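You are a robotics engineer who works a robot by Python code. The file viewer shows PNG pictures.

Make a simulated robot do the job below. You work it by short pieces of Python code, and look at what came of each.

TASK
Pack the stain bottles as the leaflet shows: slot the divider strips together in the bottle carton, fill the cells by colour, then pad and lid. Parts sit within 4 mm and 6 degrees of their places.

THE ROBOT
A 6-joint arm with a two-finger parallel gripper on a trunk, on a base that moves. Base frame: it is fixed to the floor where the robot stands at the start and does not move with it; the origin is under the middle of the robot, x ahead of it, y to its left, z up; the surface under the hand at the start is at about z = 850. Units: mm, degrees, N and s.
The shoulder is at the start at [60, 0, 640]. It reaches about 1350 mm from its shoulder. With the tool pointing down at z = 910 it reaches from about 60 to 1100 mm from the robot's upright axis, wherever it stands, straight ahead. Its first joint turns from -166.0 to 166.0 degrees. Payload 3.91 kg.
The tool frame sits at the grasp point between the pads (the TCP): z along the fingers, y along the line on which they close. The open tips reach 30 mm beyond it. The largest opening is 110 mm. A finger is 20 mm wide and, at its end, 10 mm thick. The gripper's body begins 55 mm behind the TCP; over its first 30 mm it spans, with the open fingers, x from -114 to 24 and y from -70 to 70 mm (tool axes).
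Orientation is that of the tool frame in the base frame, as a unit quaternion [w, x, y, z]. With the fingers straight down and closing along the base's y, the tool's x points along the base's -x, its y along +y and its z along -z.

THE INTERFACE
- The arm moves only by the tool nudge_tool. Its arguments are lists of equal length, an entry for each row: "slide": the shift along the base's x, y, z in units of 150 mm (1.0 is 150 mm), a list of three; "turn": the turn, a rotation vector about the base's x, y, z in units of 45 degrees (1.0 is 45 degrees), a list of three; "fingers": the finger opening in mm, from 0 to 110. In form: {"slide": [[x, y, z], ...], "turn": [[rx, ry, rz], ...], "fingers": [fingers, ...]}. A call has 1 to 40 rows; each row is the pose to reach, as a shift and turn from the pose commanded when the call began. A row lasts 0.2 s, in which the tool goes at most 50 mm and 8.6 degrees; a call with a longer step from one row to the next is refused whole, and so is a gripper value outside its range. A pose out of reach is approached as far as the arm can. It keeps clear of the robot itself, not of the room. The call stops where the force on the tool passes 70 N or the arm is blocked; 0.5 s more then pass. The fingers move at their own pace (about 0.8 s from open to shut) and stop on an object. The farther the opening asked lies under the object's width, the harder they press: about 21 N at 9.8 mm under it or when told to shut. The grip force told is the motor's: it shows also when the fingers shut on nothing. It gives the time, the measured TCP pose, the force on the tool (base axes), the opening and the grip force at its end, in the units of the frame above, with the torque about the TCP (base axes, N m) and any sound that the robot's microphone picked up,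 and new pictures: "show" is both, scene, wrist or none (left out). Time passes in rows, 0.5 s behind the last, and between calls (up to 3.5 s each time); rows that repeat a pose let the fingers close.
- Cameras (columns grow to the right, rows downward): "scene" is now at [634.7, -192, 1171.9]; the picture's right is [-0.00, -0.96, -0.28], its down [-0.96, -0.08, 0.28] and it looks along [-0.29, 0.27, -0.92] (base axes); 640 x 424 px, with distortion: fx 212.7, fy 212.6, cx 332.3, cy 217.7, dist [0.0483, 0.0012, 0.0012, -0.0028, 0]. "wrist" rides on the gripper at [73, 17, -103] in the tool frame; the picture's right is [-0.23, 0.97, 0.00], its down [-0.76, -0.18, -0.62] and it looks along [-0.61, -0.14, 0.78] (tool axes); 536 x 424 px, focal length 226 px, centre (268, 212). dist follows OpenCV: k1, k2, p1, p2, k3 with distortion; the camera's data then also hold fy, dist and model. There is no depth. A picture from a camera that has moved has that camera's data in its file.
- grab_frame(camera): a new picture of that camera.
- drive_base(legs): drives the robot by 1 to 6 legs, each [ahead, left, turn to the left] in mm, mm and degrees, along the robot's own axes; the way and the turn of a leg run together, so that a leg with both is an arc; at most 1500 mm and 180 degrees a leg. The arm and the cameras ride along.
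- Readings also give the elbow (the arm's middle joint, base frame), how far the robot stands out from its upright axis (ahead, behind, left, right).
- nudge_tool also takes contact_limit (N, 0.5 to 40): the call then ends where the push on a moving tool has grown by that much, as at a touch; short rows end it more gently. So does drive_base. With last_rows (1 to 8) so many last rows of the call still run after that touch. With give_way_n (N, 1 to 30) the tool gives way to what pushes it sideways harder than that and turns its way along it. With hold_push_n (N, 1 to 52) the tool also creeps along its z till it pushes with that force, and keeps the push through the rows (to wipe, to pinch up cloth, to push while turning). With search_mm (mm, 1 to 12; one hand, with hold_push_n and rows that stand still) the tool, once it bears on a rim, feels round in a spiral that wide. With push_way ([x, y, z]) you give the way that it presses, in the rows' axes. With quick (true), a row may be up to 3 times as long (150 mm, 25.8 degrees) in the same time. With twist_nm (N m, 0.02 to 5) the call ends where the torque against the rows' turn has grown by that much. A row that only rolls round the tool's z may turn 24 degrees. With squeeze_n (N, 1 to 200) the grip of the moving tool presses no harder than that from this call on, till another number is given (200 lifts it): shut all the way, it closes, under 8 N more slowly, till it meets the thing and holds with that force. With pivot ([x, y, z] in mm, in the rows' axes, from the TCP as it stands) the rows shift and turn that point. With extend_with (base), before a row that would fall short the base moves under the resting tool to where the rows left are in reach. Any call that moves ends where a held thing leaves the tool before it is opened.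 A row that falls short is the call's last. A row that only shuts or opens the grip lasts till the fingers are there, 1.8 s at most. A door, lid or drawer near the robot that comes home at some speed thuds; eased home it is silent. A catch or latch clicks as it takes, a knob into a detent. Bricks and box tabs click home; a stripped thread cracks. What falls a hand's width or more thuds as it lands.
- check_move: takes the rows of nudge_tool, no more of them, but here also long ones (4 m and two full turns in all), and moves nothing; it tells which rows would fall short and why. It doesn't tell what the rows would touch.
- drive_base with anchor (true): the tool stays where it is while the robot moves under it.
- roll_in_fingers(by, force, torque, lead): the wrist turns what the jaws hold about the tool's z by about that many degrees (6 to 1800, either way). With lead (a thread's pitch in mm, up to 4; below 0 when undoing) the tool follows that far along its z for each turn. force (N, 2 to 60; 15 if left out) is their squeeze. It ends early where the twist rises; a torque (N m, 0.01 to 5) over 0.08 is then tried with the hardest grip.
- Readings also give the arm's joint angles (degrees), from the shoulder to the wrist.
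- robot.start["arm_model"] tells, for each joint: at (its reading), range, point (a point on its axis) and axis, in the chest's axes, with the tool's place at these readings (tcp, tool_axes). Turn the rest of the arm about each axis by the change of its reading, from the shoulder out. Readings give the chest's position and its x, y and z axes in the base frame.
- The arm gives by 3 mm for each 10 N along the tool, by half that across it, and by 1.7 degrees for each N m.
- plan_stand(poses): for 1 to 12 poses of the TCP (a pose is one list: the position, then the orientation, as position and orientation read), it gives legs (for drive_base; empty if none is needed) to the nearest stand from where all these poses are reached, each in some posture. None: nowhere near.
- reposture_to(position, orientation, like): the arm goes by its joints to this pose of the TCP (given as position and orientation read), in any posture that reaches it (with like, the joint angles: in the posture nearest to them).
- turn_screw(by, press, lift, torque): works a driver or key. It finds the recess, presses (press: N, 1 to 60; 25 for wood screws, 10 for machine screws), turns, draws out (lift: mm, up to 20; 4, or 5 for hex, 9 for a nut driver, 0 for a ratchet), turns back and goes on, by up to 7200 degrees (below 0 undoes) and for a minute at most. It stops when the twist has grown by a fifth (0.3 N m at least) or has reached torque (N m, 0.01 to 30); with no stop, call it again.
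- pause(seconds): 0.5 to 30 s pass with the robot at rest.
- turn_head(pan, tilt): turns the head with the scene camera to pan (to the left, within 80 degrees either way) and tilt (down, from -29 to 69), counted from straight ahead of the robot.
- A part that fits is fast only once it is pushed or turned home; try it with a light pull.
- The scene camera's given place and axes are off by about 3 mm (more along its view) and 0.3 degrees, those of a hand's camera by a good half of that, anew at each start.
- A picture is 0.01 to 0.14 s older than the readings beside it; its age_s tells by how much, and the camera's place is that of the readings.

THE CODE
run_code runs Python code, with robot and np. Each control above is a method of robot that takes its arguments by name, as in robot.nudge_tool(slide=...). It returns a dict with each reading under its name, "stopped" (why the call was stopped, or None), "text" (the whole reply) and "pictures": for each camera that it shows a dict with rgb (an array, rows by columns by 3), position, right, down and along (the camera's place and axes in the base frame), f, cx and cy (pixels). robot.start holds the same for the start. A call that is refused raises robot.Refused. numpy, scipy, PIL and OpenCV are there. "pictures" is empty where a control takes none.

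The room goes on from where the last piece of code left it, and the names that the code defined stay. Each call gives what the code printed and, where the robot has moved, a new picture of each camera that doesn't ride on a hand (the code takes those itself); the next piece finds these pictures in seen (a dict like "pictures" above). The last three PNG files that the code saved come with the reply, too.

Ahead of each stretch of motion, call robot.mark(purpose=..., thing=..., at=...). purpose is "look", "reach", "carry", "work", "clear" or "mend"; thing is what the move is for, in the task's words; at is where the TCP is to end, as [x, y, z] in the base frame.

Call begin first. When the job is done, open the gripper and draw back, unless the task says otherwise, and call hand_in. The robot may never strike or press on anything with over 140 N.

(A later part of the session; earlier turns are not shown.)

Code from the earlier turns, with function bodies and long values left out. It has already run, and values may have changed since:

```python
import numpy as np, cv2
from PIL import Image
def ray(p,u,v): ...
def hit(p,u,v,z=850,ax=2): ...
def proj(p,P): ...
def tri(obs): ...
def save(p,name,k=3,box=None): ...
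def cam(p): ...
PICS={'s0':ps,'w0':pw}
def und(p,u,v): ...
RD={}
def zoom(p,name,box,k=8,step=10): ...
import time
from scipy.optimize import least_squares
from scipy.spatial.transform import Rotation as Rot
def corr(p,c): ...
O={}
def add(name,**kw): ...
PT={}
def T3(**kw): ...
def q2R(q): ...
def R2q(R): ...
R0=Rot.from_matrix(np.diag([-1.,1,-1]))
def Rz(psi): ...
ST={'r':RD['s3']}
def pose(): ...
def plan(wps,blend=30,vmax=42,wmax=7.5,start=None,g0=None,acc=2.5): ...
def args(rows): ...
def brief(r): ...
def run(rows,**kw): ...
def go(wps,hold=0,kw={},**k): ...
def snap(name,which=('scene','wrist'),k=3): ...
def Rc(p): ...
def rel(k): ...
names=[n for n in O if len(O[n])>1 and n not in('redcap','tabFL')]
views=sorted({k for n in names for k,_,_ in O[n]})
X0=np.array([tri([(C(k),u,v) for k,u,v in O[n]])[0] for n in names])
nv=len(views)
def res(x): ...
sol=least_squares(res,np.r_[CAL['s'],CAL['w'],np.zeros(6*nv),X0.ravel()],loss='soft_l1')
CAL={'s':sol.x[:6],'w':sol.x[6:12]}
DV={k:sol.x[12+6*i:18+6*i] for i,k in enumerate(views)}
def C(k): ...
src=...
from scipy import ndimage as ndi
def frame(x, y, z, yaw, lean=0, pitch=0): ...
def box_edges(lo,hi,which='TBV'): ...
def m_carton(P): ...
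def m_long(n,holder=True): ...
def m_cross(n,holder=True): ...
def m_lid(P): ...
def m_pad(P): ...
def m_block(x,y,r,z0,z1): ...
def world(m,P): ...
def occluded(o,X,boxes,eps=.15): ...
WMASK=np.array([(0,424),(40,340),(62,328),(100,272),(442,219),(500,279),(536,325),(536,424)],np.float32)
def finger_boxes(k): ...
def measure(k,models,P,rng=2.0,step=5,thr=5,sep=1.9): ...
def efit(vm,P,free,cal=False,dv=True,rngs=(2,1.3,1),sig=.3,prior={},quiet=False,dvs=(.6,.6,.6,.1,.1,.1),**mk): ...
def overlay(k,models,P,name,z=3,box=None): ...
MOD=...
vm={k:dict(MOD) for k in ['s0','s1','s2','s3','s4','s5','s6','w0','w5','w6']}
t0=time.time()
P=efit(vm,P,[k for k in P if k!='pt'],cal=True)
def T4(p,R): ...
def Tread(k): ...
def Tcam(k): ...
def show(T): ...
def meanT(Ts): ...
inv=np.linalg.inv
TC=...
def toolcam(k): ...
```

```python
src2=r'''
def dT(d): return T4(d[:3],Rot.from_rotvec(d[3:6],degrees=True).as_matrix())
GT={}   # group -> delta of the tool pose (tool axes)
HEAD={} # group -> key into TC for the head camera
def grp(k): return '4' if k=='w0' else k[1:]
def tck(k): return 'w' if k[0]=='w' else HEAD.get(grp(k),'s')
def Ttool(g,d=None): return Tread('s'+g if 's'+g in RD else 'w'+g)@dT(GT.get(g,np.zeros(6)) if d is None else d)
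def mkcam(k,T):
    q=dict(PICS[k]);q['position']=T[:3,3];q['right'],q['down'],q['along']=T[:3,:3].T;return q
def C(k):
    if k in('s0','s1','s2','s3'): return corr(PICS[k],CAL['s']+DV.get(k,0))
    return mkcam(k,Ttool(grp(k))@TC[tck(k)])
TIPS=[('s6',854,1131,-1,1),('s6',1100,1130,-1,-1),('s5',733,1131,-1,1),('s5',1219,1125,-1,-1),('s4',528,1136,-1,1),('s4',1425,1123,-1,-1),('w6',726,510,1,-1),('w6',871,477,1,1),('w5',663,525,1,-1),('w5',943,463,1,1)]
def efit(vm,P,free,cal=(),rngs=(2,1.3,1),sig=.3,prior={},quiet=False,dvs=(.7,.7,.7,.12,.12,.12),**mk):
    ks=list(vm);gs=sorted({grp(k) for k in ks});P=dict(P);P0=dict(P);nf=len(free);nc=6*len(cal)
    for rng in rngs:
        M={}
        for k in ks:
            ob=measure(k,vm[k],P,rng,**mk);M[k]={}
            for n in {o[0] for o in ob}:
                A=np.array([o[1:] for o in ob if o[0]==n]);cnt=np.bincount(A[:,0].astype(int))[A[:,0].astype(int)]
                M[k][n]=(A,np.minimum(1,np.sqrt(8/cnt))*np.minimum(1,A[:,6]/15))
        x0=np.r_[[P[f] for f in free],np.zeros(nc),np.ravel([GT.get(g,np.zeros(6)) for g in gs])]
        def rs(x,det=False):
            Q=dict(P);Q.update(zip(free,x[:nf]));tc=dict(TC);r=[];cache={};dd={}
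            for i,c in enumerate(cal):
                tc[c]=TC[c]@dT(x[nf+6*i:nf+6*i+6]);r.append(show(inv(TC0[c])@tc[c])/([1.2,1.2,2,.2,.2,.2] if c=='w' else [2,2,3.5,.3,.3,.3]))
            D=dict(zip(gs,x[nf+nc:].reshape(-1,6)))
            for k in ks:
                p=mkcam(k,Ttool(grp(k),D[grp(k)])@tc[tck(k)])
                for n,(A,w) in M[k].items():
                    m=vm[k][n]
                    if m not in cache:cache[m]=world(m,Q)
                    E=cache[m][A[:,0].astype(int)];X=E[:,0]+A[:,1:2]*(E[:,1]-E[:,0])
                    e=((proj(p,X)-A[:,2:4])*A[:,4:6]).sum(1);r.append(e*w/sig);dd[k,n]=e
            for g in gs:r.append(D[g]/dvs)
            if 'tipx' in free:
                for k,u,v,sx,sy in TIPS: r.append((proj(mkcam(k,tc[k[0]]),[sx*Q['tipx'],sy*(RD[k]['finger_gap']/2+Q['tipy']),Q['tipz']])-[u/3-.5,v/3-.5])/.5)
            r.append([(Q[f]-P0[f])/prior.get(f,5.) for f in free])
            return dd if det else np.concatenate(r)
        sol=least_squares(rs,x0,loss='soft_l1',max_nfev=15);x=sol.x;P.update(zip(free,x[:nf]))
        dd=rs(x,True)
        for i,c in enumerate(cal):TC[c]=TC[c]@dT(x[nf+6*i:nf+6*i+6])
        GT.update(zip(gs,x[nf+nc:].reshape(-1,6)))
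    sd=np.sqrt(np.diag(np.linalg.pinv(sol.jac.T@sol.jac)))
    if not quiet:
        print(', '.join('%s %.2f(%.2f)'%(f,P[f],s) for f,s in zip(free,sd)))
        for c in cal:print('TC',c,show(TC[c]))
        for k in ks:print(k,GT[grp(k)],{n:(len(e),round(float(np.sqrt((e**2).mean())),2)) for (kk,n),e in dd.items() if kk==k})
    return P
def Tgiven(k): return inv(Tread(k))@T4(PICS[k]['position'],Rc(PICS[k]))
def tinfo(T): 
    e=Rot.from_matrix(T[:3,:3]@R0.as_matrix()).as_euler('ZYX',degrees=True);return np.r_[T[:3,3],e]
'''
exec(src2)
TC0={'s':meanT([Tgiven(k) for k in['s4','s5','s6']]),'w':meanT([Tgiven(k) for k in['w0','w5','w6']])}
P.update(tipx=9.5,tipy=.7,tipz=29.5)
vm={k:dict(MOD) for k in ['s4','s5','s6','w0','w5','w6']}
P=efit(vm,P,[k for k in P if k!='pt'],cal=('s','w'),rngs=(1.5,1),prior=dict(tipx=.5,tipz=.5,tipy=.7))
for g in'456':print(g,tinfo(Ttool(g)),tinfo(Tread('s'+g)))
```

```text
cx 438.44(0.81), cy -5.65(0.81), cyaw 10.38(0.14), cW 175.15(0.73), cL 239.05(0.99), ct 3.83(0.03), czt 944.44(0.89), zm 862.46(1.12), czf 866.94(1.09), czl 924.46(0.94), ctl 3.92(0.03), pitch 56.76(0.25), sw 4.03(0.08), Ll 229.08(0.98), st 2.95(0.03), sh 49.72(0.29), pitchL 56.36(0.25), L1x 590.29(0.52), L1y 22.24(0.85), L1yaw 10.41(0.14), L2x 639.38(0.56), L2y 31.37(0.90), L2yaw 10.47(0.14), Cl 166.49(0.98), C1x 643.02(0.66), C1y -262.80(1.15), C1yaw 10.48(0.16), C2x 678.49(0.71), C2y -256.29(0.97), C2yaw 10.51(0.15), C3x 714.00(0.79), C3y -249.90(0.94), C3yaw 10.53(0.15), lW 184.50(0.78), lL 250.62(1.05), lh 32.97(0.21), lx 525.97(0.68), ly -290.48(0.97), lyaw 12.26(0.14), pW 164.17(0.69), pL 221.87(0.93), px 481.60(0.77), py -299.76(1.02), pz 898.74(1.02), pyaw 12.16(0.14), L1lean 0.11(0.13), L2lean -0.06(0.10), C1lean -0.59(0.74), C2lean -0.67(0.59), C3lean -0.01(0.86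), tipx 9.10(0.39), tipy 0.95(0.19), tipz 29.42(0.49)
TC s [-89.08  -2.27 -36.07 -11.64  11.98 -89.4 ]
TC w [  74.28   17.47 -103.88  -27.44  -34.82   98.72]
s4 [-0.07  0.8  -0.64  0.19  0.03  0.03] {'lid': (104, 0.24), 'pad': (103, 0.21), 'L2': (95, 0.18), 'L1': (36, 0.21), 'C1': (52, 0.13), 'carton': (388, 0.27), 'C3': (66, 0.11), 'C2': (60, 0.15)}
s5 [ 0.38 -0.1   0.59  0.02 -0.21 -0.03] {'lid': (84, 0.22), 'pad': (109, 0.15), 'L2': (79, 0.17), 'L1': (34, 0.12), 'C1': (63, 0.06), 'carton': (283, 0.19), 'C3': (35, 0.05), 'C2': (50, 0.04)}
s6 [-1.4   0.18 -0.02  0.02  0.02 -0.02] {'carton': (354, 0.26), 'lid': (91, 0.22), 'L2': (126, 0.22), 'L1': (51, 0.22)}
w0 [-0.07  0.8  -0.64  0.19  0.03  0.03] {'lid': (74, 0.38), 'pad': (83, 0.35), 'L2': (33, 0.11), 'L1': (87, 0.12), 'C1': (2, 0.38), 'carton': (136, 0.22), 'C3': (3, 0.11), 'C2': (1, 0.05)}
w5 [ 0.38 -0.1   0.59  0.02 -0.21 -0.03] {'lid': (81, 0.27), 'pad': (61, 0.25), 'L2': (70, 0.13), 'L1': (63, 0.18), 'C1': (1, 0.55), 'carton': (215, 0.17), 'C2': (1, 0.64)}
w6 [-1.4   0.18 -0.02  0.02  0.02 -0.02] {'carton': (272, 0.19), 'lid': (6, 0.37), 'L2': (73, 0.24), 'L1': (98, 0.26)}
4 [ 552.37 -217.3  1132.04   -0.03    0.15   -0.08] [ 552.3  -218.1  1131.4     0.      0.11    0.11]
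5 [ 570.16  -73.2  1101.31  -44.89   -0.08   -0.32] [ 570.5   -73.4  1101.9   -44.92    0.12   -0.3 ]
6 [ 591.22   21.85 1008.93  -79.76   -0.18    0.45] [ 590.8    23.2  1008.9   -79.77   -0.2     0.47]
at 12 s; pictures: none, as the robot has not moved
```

```python
def grp(k): return k[1:]
INT={'s':np.zeros(4),'w':np.zeros(4)}
def mkcam(k,T,Q=None):
    q=dict(PICS[k]);q['position']=T[:3,3];q['right'],q['down'],q['along']=T[:3,:3].T
    Q=Q or P;c=k[0]
    q['fy']=q.get('fy',q['f'])+Q.get(c+'df',0)+Q.get(c+'dfy',0);q['f']=q['f']+Q.get(c+'df',0);q['cx']=q['cx']+Q.get(c+'dcx',0);q['cy']=q['cy']+Q.get(c+'dcy',0)
    if c+'dk' in Q: q['dist']=np.array(q.get('dist',np.zeros(5)))+[Q[c+'dk']*.01,0,0,0,0]
    return q
s=src2[src2.index('def efit'):src2.index('def Tgiven')].replace("@tc[tck(k)])","@tc[tck(k)],Q)").replace("mkcam(k,tc[k[0]])","mkcam(k,tc[k[0]],Q)")
exec(s)
GT['0']=GT['4'].copy()
P.update(sdf=0,sdcx=0,sdcy=0,wdf=0,wdcx=0,wdcy=0,sdk=0,wdk=0,sdfy=0,wdfy=0)
P=efit(vm,P,[k for k in P if k!='pt'],cal=('s','w'),rngs=(1.5,1),prior=dict(tipx=.5,tipz=.5,tipy=.7,sdfy=.5,wdfy=.5))
for g in'456':print(g,tinfo(Ttool(g)),tinfo(Tread('s'+g)))
```

```text
cx 437.38(0.72), cy -5.17(0.74), cyaw 10.38(0.13), cW 176.05(0.63), cL 240.61(0.86), ct 3.82(0.03), czt 944.44(0.87), zm 862.86(1.14), czf 866.89(1.12), czl 924.43(0.92), ctl 4.02(0.03), pitch 56.97(0.22), sw 4.01(0.08), Ll 230.26(0.87), st 2.95(0.03), sh 49.45(0.30), pitchL 56.75(0.22), L1x 590.01(0.52), L1y 22.61(0.77), L1yaw 10.44(0.13), L2x 639.18(0.56), L2y 31.91(0.81), L2yaw 10.45(0.13), Cl 163.09(1.33), C1x 641.35(0.62), C1y -255.98(0.96), C1yaw 10.46(0.16), C2x 677.75(0.68), C2y -254.38(1.04), C2yaw 10.43(0.15), C3x 713.55(0.74), C3y -249.39(0.78), C3yaw 10.44(0.15), lW 184.57(0.68), lL 250.25(0.90), lh 33.23(0.21),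 lx 525.50(0.66), ly -290.40(0.71), lyaw 12.25(0.14), pW 164.22(0.60), pL 221.56(0.80), px 481.27(0.73), py -299.83(0.75), pz 899.39(1.02), pyaw 12.20(0.14), L1lean 0.12(0.12), L2lean 0.10(0.11), C1lean -4.93(1.36), C2lean 0.48(0.70), C3lean 2.79(1.26), tipx 9.50(0.34), tipy 1.10(0.17), tipz 29.38(0.48), sdf -0.21(0.85), sdcx -0.14(0.16), sdcy -0.88(0.43), wdf -0.16(0.62), wdcx -0.66(0.27), wdcy -0.65(0.95), sdk 0.08(0.07), wdk -0.04(0.08), sdfy 0.14(0.09), wdfy 0.49(0.39)
TC s [-90.17  -2.18 -36.32 -11.6   12.02 -89.35]
TC w [  75.09   17.01 -104.15  -27.33  -34.73   98.71]
s4 [ 0.43  0.33 -0.22 -0.01  0.04  0.01] {'lid': (104, 0.35), 'pad': (103, 0.11), 'L2': (95, 0.34), 'L1': (38, 0.13), 'C1': (54, 0.45), 'carton': (388, 0.21), 'C3': (67, 0.12), 'C2': (58, 0.09)}
s5 [-0.01 -0.47  0.42 -0.03 -0.09 -0.02] {'lid': (84, 0.1), 'pad': (111, 0.09), 'L2': (79, 0.11), 'L1': (35, 0.08), 'C1': (64, 0.07), 'carton': (288, 0.21), 'C3': (35, 0.05), 'C2': (51, 0.09)}
s6 [-0.77  0.22  0.03  0.1  -0.04 -0.  ] {'carton': (400, 0.21), 'lid': (95, 0.18), 'L2': (128, 0.28), 'L1': (50, 0.17)}
w0 [-0.56  0.35 -0.15  0.16  0.04 -0.01] {'lid': (76, 0.28), 'pad': (83, 0.06), 'L2': (31, 0.75), 'L1': (87, 0.43), 'C1': (1, 0.02), 'carton': (137, 0.16), 'C3': (3, 0.49), 'C2': (1, 0.52)}
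w5 [-0.01 -0.47  0.42 -0.03 -0.09 -0.02] {'lid': (79, 0.19), 'pad': (61, 0.12), 'L2': (71, 0.37), 'L1': (63, 0.36), 'C1': (2, 0.72), 'carton': (213, 0.24), 'C2': (1, 0.32)}
w6 [-0.77  0.22  0.03  0.1  -0.04 -0.  ] {'carton': (269, 0.16), 'lid': (6, 0.14), 'L2': (72, 0.24), 'L1': (101, 0.27)}
4 [ 551.87 -217.77 1131.62   -0.01    0.15    0.12] [ 552.3  -218.1  1131.4     0.      0.11    0.11]
5 [ 570.18  -73.74 1101.48  -44.9     0.04   -0.27] [ 570.5   -73.4  1101.9   -44.92    0.12   -0.3 ]
6 [ 591.15   22.48 1008.88  -79.77   -0.25    0.37] [ 590.8    23.2  1008.9   -79.77   -0.2     0.47]
at 12 s; pictures: none, as the robot has not moved
```

```python
class Sol: pass
def gn(f,x0,it=4,**k):
    x=np.array(x0,float)
    for _ in range(it):
        r=f(x);J=np.stack([(f(x+1e-3*e)-r)/1e-3 for e in np.eye(len(x))],1);dx=np.zeros(len(x))
        for _ in range(12):
            w=1/(1+(r+J@dx)**2)**.25;dx=np.linalg.lstsq(J*w[:,None],-r*w,rcond=None)[0]
        x=x+dx
        if np.abs(dx).max()<.03:break
    s=Sol();s.x=x;s.jac=J*w[:,None];return s
exec(s.replace("least_squares(rs,x0,loss='soft_l1',max_nfev=15)","gn(rs,x0)"))
P.update(sdf=0,sdcx=-.5,sdcy=-.5,wdf=0,wdcx=-.5,wdcy=-.5,sdfy=0,wdfy=0,Cl=165.8,C1x=642.8,C1y=-262.1,C2y=-255.7,C1lean=0,C2lean=0,C3lean=0,lL=248)
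P.pop('sdk');P.pop('wdk')
fixed=['pt','sdf','wdf','sdfy','wdfy','wdcx','wdcy']
P=efit(vm,P,[k for k in P if k not in fixed],cal=('s','w'),rngs=(1.5,1,1),prior=dict(tipx=.5,tipz=.5,tipy=.7,C1lean=.3,C2lean=.3,C3lean=.3,sdcx=.4,sdcy=.4))
for g in'456':print(g,tinfo(Ttool(g)),tinfo(Tread('s'+g)))
```

```text
cx 437.35(0.62), cy -4.98(0.60), cyaw 10.38(0.12), cW 176.02(0.51), cL 240.70(0.69), ct 3.83(0.03), czt 944.30(0.76), zm 862.45(0.92), czf 866.64(0.91), czl 924.29(0.80), ctl 4.02(0.03), pitch 56.97(0.18), sw 4.03(0.07), Ll 230.59(0.70), st 2.96(0.02), sh 49.59(0.24), pitchL 56.85(0.18), L1x 589.95(0.48), L1y 22.91(0.61), L1yaw 10.42(0.12), L2x 639.19(0.51), L2y 32.14(0.63), L2yaw 10.43(0.12), Cl 166.53(0.76), C1x 642.67(0.56), C1y -263.30(0.95), C1yaw 10.46(0.14), C2x 678.13(0.58), C2y -256.46(0.80), C2yaw 10.43(0.14), C3x 713.60(0.63), C3y -249.44(0.67), C3yaw 10.45(0.14), lW 184.64(0.55), lL 250.24(0.74), lh 33.39(0.17), lx 525.42(0.58), ly -290.33(0.63), lyaw 12.25(0.12), pW 164.10(0.49), pL 221.56(0.66), px 481.30(0.63), py -299.68(0.67), pz 899.36(0.86), pyaw 12.16(0.12), L1lean 0.11(0.11), L2lean 0.06(0.10), C1lean 0.00(0.27), C2lean 0.02(0.27), C3lean 0.01(0.29), tipx 9.54(0.28), tipy 1.07(0.14), tipz 29.33(0.47), sdcx -0.27(0.13), sdcy -0.83(0.11)
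TC s [-90.11  -2.19 -36.32 -11.61  12.   -89.34]
TC w [  75.1    17.09 -104.48  -27.36  -34.72   98.7 ]
s4 [ 0.58  0.71 -0.2   0.04  0.02  0.  ] {'lid': (106, 0.17), 'pad': (103, 0.13), 'L2': (96, 0.17), 'L1': (39, 0.15), 'C1': (52, 0.13), 'carton': (389, 0.18), 'C3': (67, 0.11), 'C2': (59, 0.12)}
s5 [-0.07 -0.52  0.41 -0.05 -0.08 -0.01] {'lid': (83, 0.1), 'pad': (110, 0.13), 'L2': (80, 0.16), 'L1': (35, 0.09), 'C1': (63, 0.04), 'carton': (285, 0.18), 'C3': (36, 0.06), 'C2': (51, 0.08)}
s6 [-0.67  0.12  0.06  0.06 -0.02 -0.01] {'carton': (401, 0.22), 'lid': (95, 0.17), 'L2': (128, 0.19), 'L1': (50, 0.18)}
w0 [-0.68  0.37 -0.25  0.15  0.03 -0.01] {'lid': (74, 0.19), 'pad': (83, 0.06), 'L2': (31, 0.08), 'L1': (87, 0.08), 'C1': (2, 0.21), 'carton': (135, 0.16), 'C3': (3, 0.09), 'C2': (1, 0.38)}
w5 [-0.07 -0.52  0.41 -0.05 -0.08 -0.01] {'lid': (79, 0.13), 'pad': (61, 0.12), 'L2': (70, 0.08), 'L1': (63, 0.16), 'C1': (1, 0.07), 'carton': (215, 0.15), 'C2': (1, 0.02)}
w6 [-0.67  0.12  0.06  0.06 -0.02 -0.01] {'carton': (272, 0.17), 'lid': (6, 0.24), 'L2': (73, 0.19), 'L1': (101, 0.19)}
4 [ 551.72 -217.39 1131.6    -0.      0.14    0.08] [ 552.3  -218.1  1131.4     0.      0.11    0.11]
5 [ 570.18  -73.82 1101.5   -44.91    0.04   -0.25] [ 570.5   -73.4  1101.9   -44.92    0.12   -0.3 ]
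6 [ 591.04   22.56 1008.84  -79.76   -0.23    0.41] [ 590.8    23.2  1008.9   -79.77   -0.2     0.47]
at 12 s; pictures: none, as the robot has not moved
```

```python
def pose():
    r=ST['r']
    if ST.get('est') is not None and ST['est'][0] is r: T=ST['est'][1];return T[:3,3].copy(),Rot.from_matrix(T[:3,:3])
    return np.array(r['position'],float),q2R(r['orientation'])
def useest(g): ST['est']=(ST['r'],Ttool(g))
def loc(g,models,free=(),rngs=(3,2,1),**k):
    global P
    P=efit({c+g:models for c in 'sw'},P,list(free),rngs=rngs,**k);useest(g);print('true',tinfo(Ttool(g)),'read',tinfo(Tread('s'+g)))
def snap(name,which=('scene','wrist'),k=3,sv=True):
    for c in which:
        g=robot.grab_frame(camera=c); p=g['pictures'][c]; n=c[0]+name; PICS[n]=p; RD[n]=ST['r']
        if sv: save(p,n+'.png',k)
useest('6')
robot.mark(purpose='reach',thing='long divider strip',at=[590,22.9,923.5])
go([((589.95,22.9,923.5),Rz(-79.58),16)],hold=1,vmax=30)
snap('7',k=2)
loc('7',MOD)
```

```text
t 13.9 pos [590.4, 25.5, 923.1] rot [ -0.5    0.12 -79.61] F [0.6, 0.1, -0.9] M [0.01, -0.03, -0.06] gap 16.3 grip 0.0 stop None
   > joints allow a turn about the tool's z of: [90.0, -250.0]

s7 [-0.24 -0.29 -0.11  0.04  0.12  0.11] {'carton': (30, 0.17), 'L2': (274, 0.25), 'L1': (78, 0.33)}
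w7 [-0.24 -0.29 -0.11  0.04  0.12  0.11] {'carton': (126, 0.2), 'L2': (112, 0.21), 'L1': (104, 0.18)}
true [590.16  25.22 923.22 -79.72  -0.09  -0.46] read [590.4   25.5  923.1  -79.61  -0.21  -0.43]
at 14 s; pictures: scene, s7.png, w7.png
```

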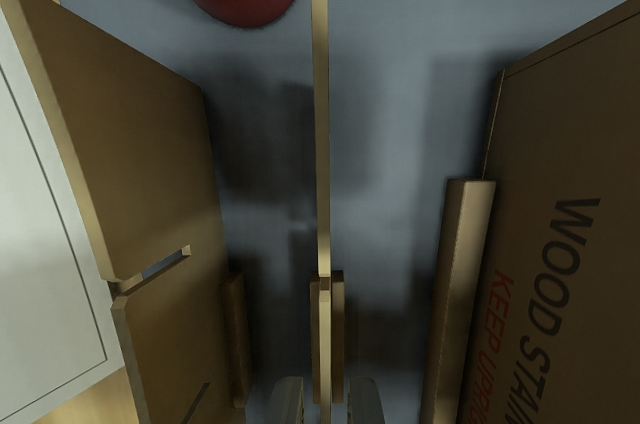

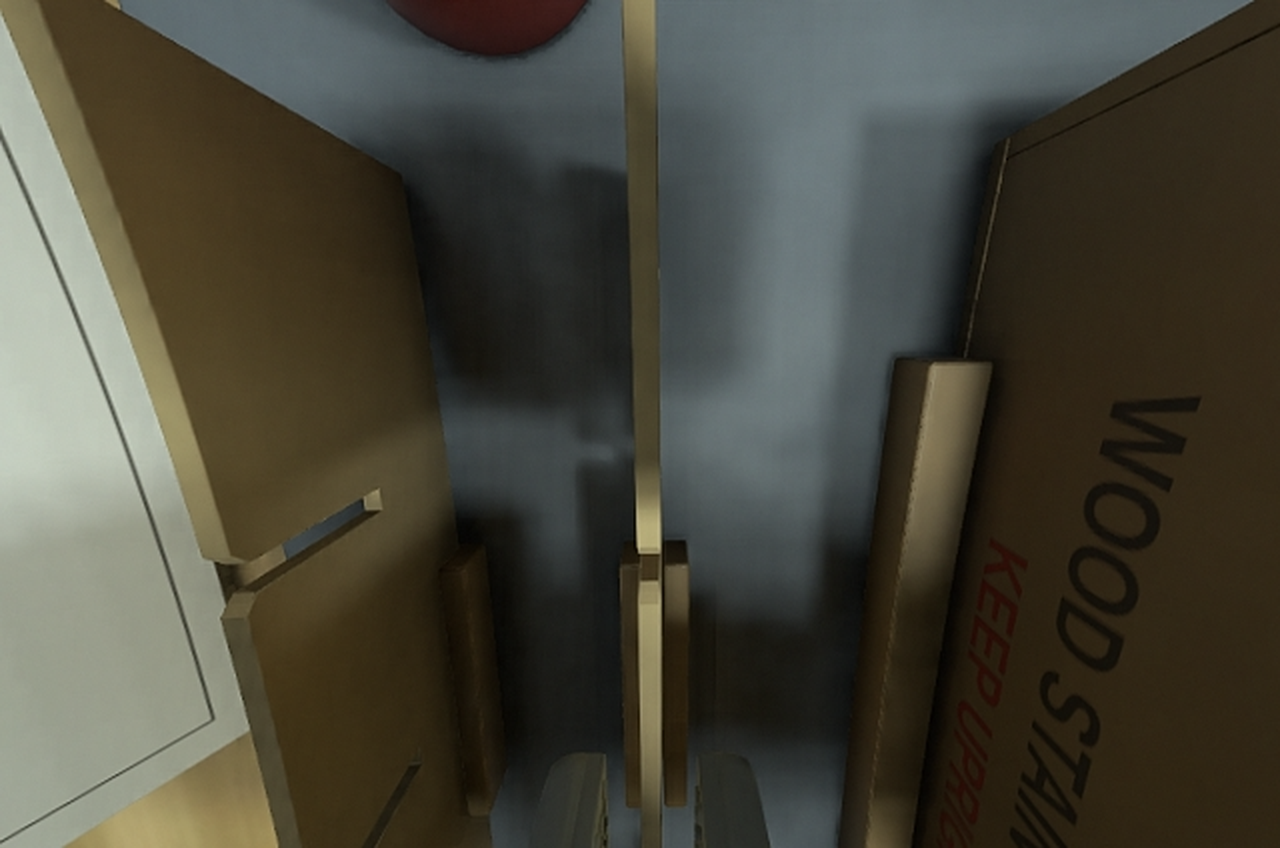

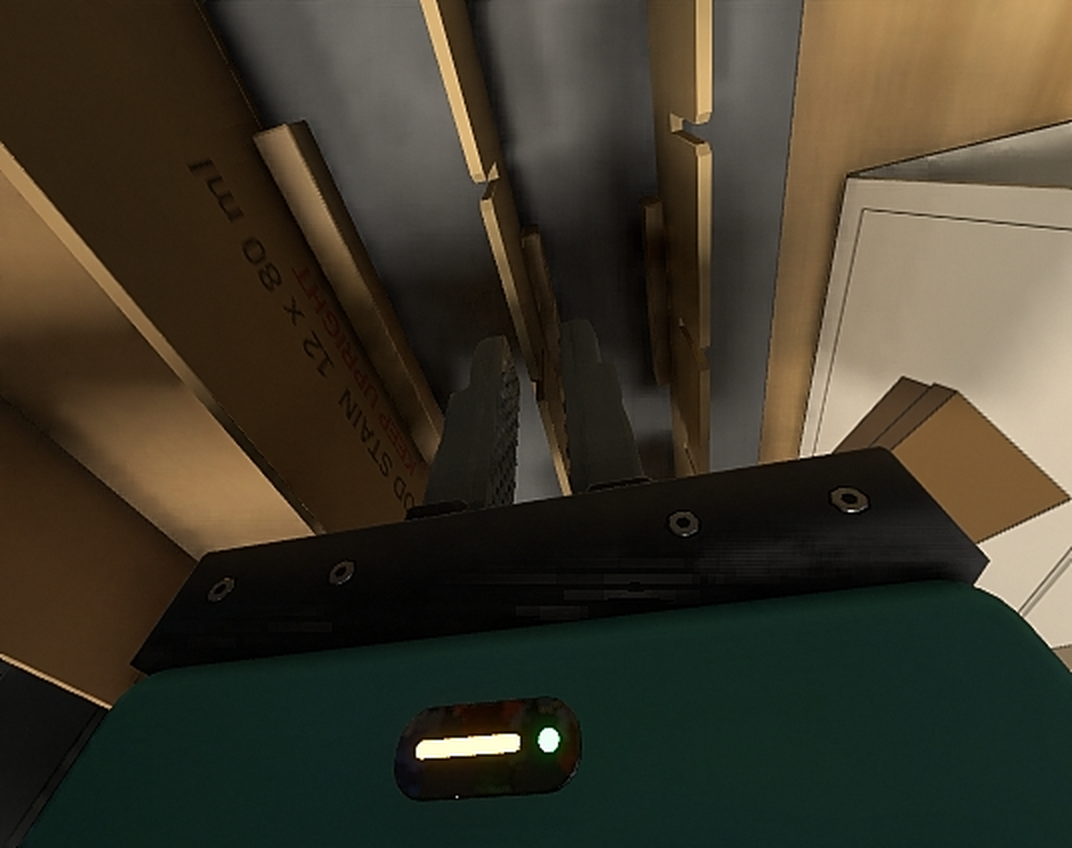

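```python
def Tof(o_R): return T4(*o_R)
def grip(f=0,n=1,**kw):
    return run(np.array([[0,0,0,0,0,0,f]]*n,float),**kw)
def cart(a,b,z): 
    o,R=frame(P['cx'],P['cy'],0,P['cyaw']);return o+R@np.array([a,b,z])
def toolfor(Tobj,H): 
    T=Tobj@inv(H);return T[:3,3],Rot.from_matrix(T[:3,:3])
r=grip(0,2)
snap('8',k=2,sv=False)
P['L1z']=P['zm']+P['sh'];P['L1pit']=0
loc('8',MOD,free=['L1x','L1y','L1z','L1yaw','L1lean','L1pit'],prior=dict(L1z=.5,L1pit=.3,L1lean=.7))
H=inv(Ttool('8'))@Tof(MOD['L1'](P)[0]);print('in hand',show(H))
p,R=pose()
Tt=Tof(frame(*cart(-28.5,0,P['czt']+5+P['sh']),P['cyaw']))
pt,Rt=toolfor(Tt,H);print(pt)
robot.mark(purpose='carry',thing='long divider strip',at=list(pt+[0,0,-82]))
go([(p+[0,0,25],None,0),(p+[0,0,112],None,0),(pt+[0,0,22],Rt,0),(pt,Rt,0)],blend=[5,22,18],vmax=35,hold=1)
snap('9')
```

```text
t 14.7 pos [590.1, 25.3, 922.9] rot [ -0.12  -0.12 -79.77] F [0.0, 1.0, 0.1] M [0.04, 0.03, 0.0] gap 2.4 grip 21.4 stop None
   > mean force: [-0.31, -0.27, 0.03]
   > joints allow a turn about the tool's z of: [90.0, -250.0]
L1x 590.40(0.04), L1y 22.94(0.16), L1z 912.02(0.21), L1yaw 10.45(0.02), L1lean 0.19(0.05), L1pit -0.25(0.16)
s8 [-0.18 -0.18 -0.1  -0.01  0.06 -0.05] {'carton': (32, 0.2), 'L2': (279, 0.24), 'L1': (171, 0.33)}
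w8 [-0.18 -0.18 -0.1  -0.01  0.06 -0.05] {'carton': (129, 0.17), 'L2': (113, 0.22), 'L1': (84, 0.12)}
true [589.95  25.09 923.   -79.72  -0.1   -0.  ] read [590.1   25.3  922.9  -79.77  -0.16  -0.01]
in hand [  -2.18    0.06   10.98 -127.46 -127.07   -0.37]
[ 408.84   -8.02 1009.88]
t 17.5 pos [408.6, -10.1, 1011.5] rot [  0.37   0.37 -79.86] F [0.6, -0.1, -0.3] M [0.0, 0.02, -0.01] gap 2.4 grip 21.0 stop None
   > joints allow a turn about the tool's z of: [90.0, -250.0]
at 18 s; pictures: scene, s9.png, w9.png
```

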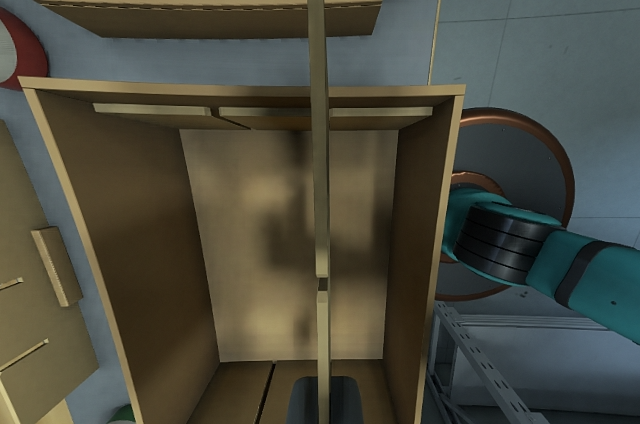

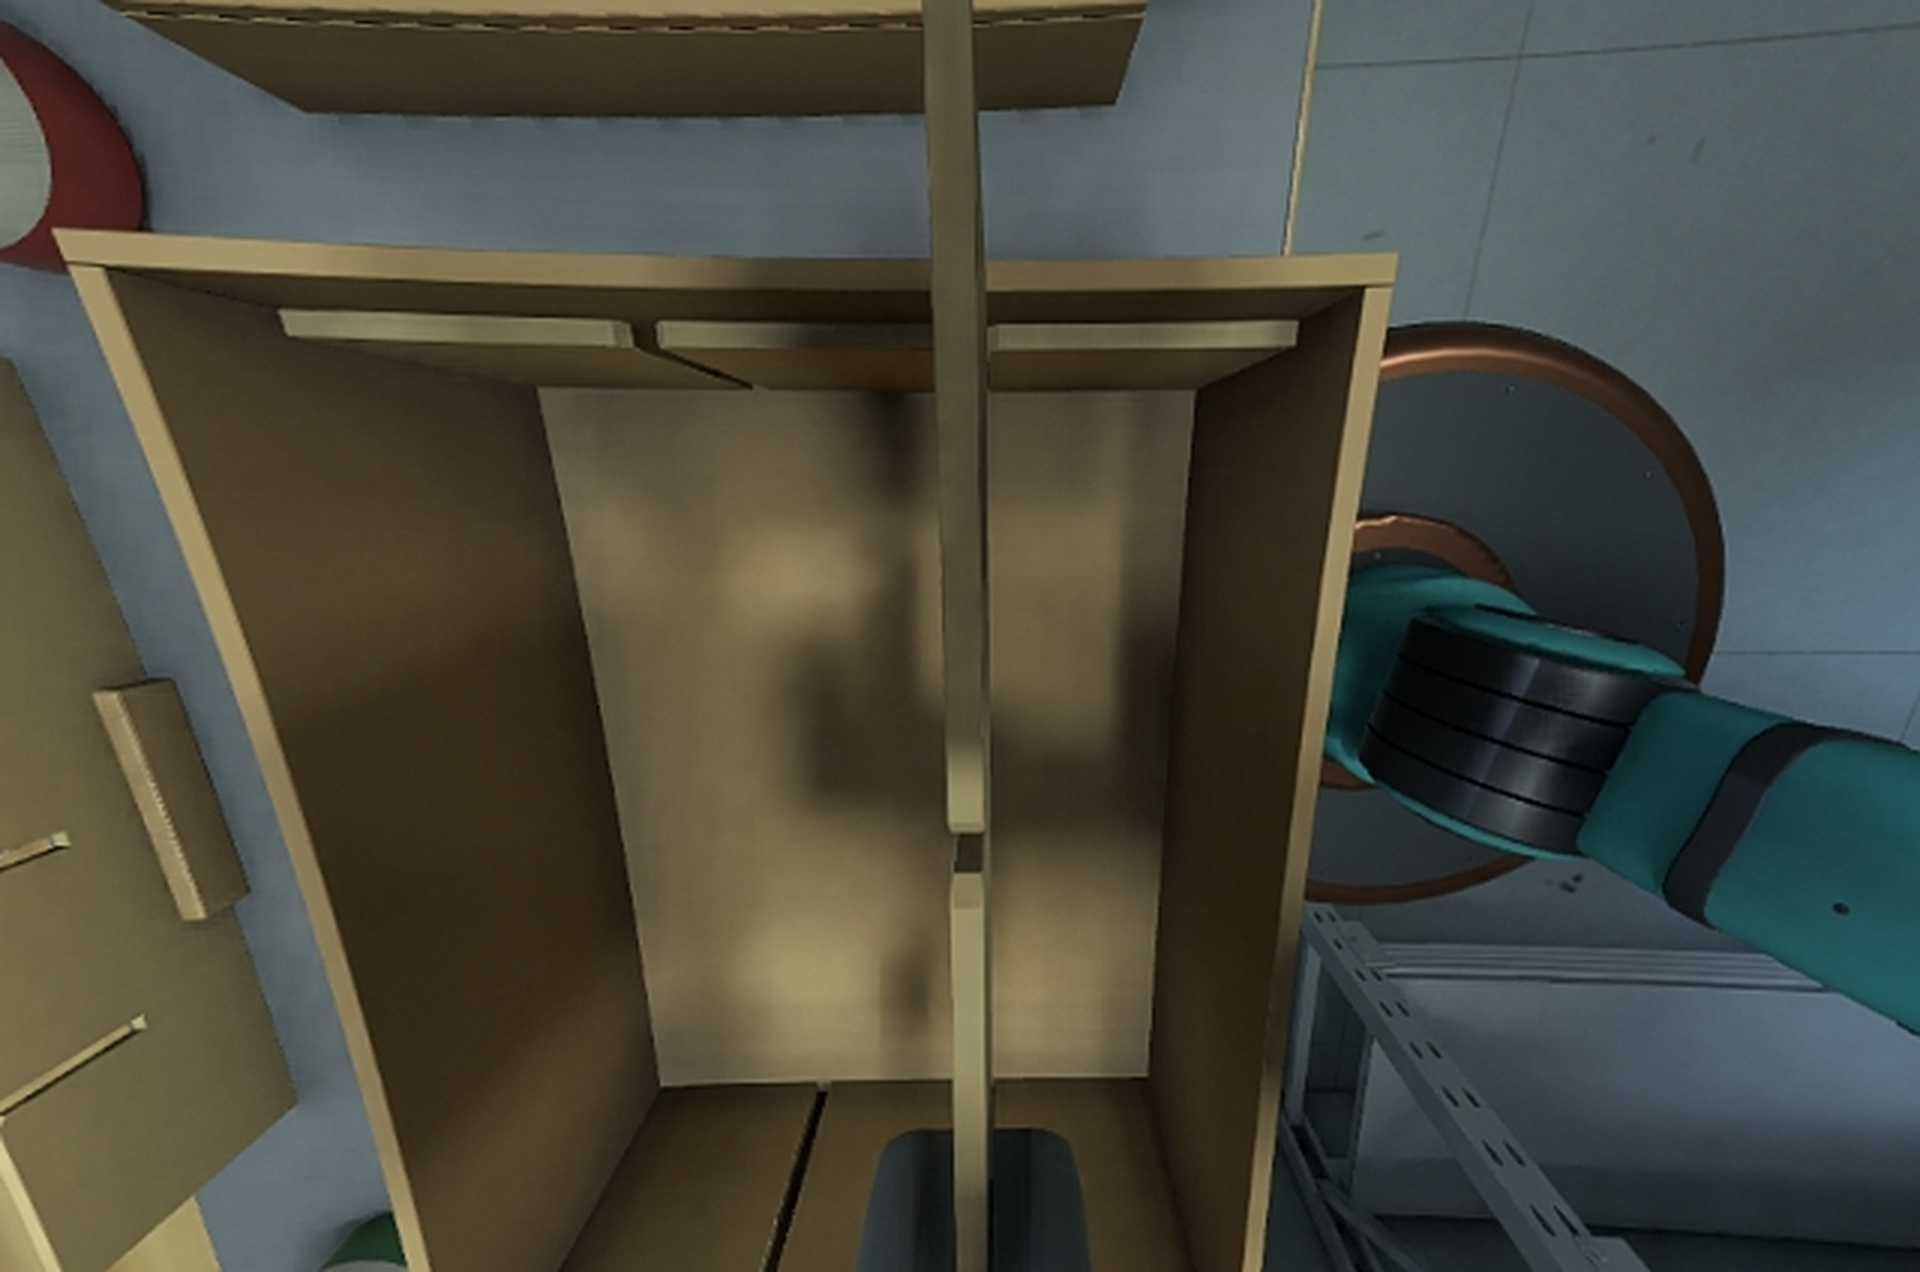

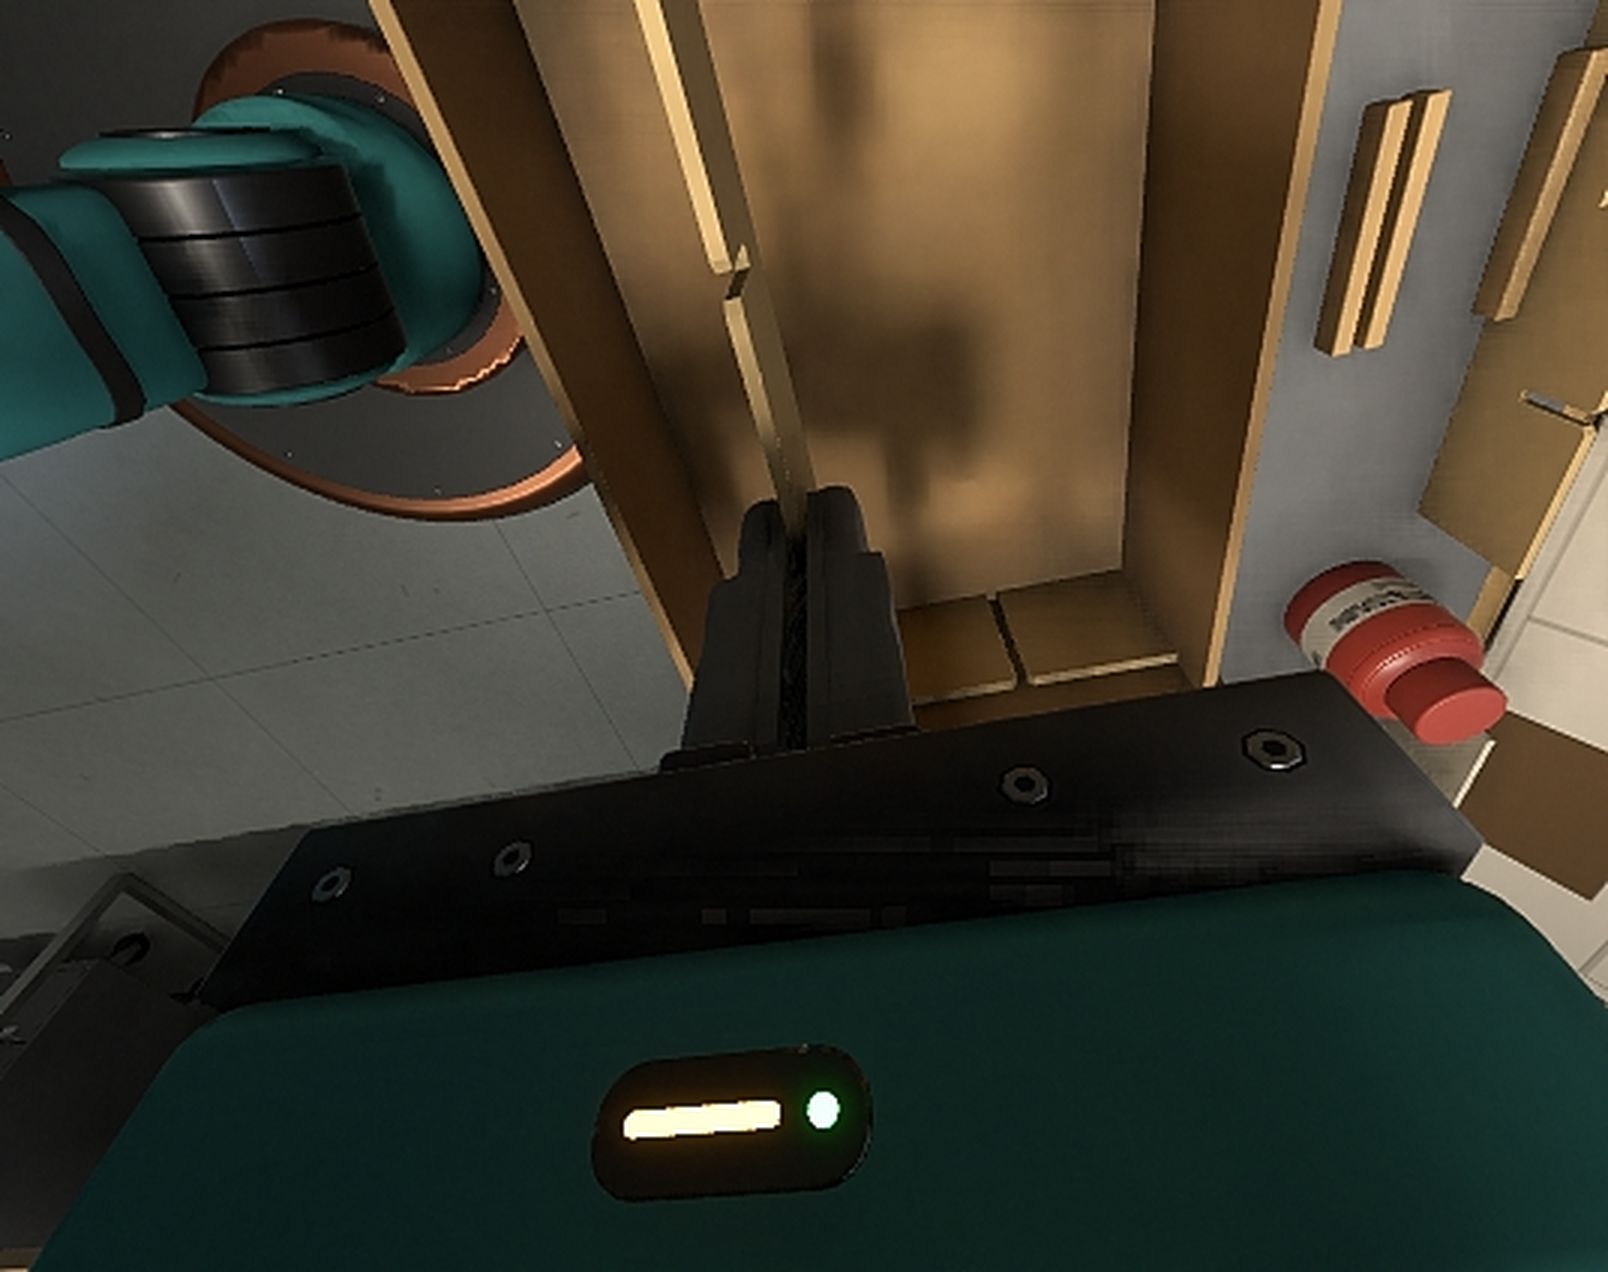

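```python
def setpose(n,T):
    e=Rot.from_matrix(T[:3,:3]).as_euler('ZYX',degrees=True)
    for k,v in zip(['x','y','z','yaw','lean','pit'],np.r_[T[:3,3],e]):P[n+k]=v
def six(n): return [n+k for k in ['x','y','z','yaw','lean','pit']]
def incart(X):
    o,R=frame(P['cx'],P['cy'],0,P['cyaw']);return (np.array(X)-o)@R
def report(n,l):
    (o,R),_,_=MODH[n](P)
    for b in(-l/2,l/2): print(n,'end',incart(o+R@[0,b,-P['sh']]),'top',incart(o+R@[0,b,0]))
MODH={n:(m_long if n[0]=='L' else m_cross)(n,False) for n in['L1','L2','C1','C2','C3']}
# earlier views keep the strip where it stood
for k in['x','y','yaw','lean']:P['L0'+k]=dict(x=589.95,y=22.9,yaw=10.42,lean=.1)[k]
M0=dict(MOD);M0['L1']=m_long('L0')
setpose('L1',Tread('s9')@H)
MOD['L1']=MODH['L1']
loc('9',MOD,free=six('L1'))
vm={k:M0 for k in['s4','s5','s6','s7','w0','w5','w6','w7']};vm.update(s9=dict(MOD),w9=dict(MOD))
fr=[k for k in P if k not in fixed]
t0=time.time()
P=efit(vm,P,fr,cal=('s','w'),rngs=(1.2,1),prior=dict(tipx=.5,tipz=.5,tipy=.7,C1lean=.3,C2lean=.3,C3lean=.3,sdcx=.4,sdcy=.4));print(time.time()-t0)
useest('9');print(tinfo(Ttool('9')));H=inv(Ttool('9'))@Tof(MOD['L1'](P)[0]);print('in hand',show(H));report('L1',P['Ll'])
overlay('s9',MOD,P,'o1.png');overlay('w9',MOD,P,'o2.png')
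```

```text
L1x 409.16(0.05), L1y -13.11(0.15), L1z 999.44(0.22), L1yaw 10.40(0.02), L1lean -0.00(0.05), L1pit 0.40(0.19)
s9 [-1.41 -0.03  0.46 -0.04 -0.03 -0.03] {'carton': (721, 0.24), 'lid': (98, 0.21), 'L2': (94, 0.26), 'L1': (172, 0.3)}
w9 [-1.41 -0.03  0.46 -0.04 -0.03 -0.03] {'carton': (294, 0.19), 'C3': (6, 0.07), 'L2': (53, 0.52), 'L1': (92, 0.15)}
true [ 408.82  -11.49 1011.03  -79.83    0.45    0.08] read [ 408.6   -10.1  1011.5   -79.86    0.48    0.04]
cx 437.31(0.41), cy -4.41(0.43), cyaw 10.32(0.10), cW 176.13(0.36), cL 241.10(0.49), ct 3.85(0.02), czt 944.27(0.63), zm 862.29(0.71), czf 866.55(0.70), czl 924.23(0.65), ctl 4.04(0.02), pitch 56.92(0.13), sw 4.12(0.04), Ll 231.25(0.47), st 2.93(0.01), sh 49.79(0.13), pitchL 57.07(0.12), L1x 409.05(0.44), L1y -12.63(0.48), L1yaw 10.33(0.10), L2x 639.40(0.40), L2y 32.47(0.43), L2yaw 10.35(0.10), Cl 166.34(0.67), C1x 642.53(0.53), C1y -263.34(0.90), C1yaw 10.39(0.13), C2x 678.01(0.54), C2y -256.38(0.77), C2yaw 10.38(0.13), C3x 713.50(0.56), C3y -249.36(0.63), C3yaw 10.34(0.12), lW 184.54(0.38), lL 250.39(0.53), lh 33.47(0.11), lx 525.23(0.53), ly -290.12(0.53), lyaw 12.17(0.11), pW 164.13(0.36), pL 221.64(0.47), px 481.03(0.56), py -299.45(0.56), pz 899.28(0.69), pyaw 12.10(0.11), L1lean -0.01(0.05), L2lean 0.05(0.07), C1lean -0.03(0.27), C2lean -0.01(0.27), C3lean 0.04(0.28), tipx 9.68(0.26), tipy 1.09(0.14), tipz 29.29(0.47), sdcx -0.39(0.07), sdcy -0.89(0.08), L1z 999.81(0.65), L1pit 0.35(0.21), L0x 590.09(0.36), L0y 23.38(0.41), L0yaw 10.35(0.10), L0lean 0.13(0.07)
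TC s [-90.32  -2.33 -36.36 -11.66  11.97 -89.25]
TC w [  75.26   17.12 -104.63  -27.35  -34.71   98.74]
s4 [ 0.83  0.92 -0.21  0.04  0.   -0.01] {'lid': (105, 0.16), 'pad': (103, 0.14), 'L2': (95, 0.18), 'L1': (39, 0.13), 'C1': (52, 0.13), 'carton': (391, 0.21), 'C3': (67, 0.12), 'C2': (60, 0.19)}
s5 [ 0.07 -0.43  0.22 -0.07 -0.1  -0.01] {'lid': (83, 0.11), 'pad': (109, 0.14), 'L2': (80, 0.18), 'L1': (35, 0.09), 'C1': (62, 0.05), 'carton': (284, 0.21), 'C3': (36, 0.06), 'C2': (50, 0.06)}
s6 [-0.31  0.36 -0.01  0.07 -0.03 -0.01] {'carton': (394, 0.24), 'lid': (93, 0.17), 'L2': (128, 0.18), 'L1': (51, 0.18)}
s7 [ 0.09 -0.05 -0.11  0.04  0.09  0.13] {'carton': (29, 0.22), 'L2': (274, 0.23), 'L1': (78, 0.28)}
w0 [-0.67  0.31 -0.34  0.11  0.02  0.  ] {'lid': (74, 0.19), 'pad': (82, 0.06), 'L2': (27, 0.08), 'L1': (87, 0.08), 'C1': (2, 0.22), 'carton': (135, 0.16), 'C3': (3, 0.1), 'C2': (2, 0.33)}
w5 [ 0.07 -0.43  0.22 -0.07 -0.1  -0.01] {'lid': (78, 0.13), 'pad': (60, 0.12), 'L2': (70, 0.09), 'L1': (63, 0.18), 'C1': (1, 0.01), 'carton': (215, 0.15), 'C2': (1, 0.01)}
w6 [-0.31  0.36 -0.01  0.07 -0.03 -0.01] {'carton': (275, 0.17), 'lid': (6, 0.23), 'L2': (74, 0.19), 'L1': (101, 0.18)}
w7 [ 0.09 -0.05 -0.11  0.04  0.09  0.13] {'carton': (126, 0.21), 'L2': (113, 0.2), 'L1': (103, 0.21)}
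s9 [-0.84 -0.03  0.5  -0.03 -0.03 -0.06] {'carton': (722, 0.24), 'lid': (99, 0.18), 'L2': (94, 0.18), 'L1': (175, 0.3)}
w9 [-0.84 -0.03  0.5  -0.03 -0.03 -0.06] {'carton': (295, 0.17), 'C3': (5, 0.11), 'L2': (54, 0.18), 'L1': (91, 0.15)}
18.654093027114868
[ 408.72  -10.93 1010.99  -79.8     0.46    0.08]
in hand [ -1.82   0.01  11.17 127.4  127.11   0.2 ]
L1 end [ -29.25 -118.34  949.32] top [ -29.26 -118.64  999.11]
L1 end [-29.27 112.91 950.72] top [ -29.29  112.61 1000.51]
at 18 s; pictures: o1.png, o2.png
```

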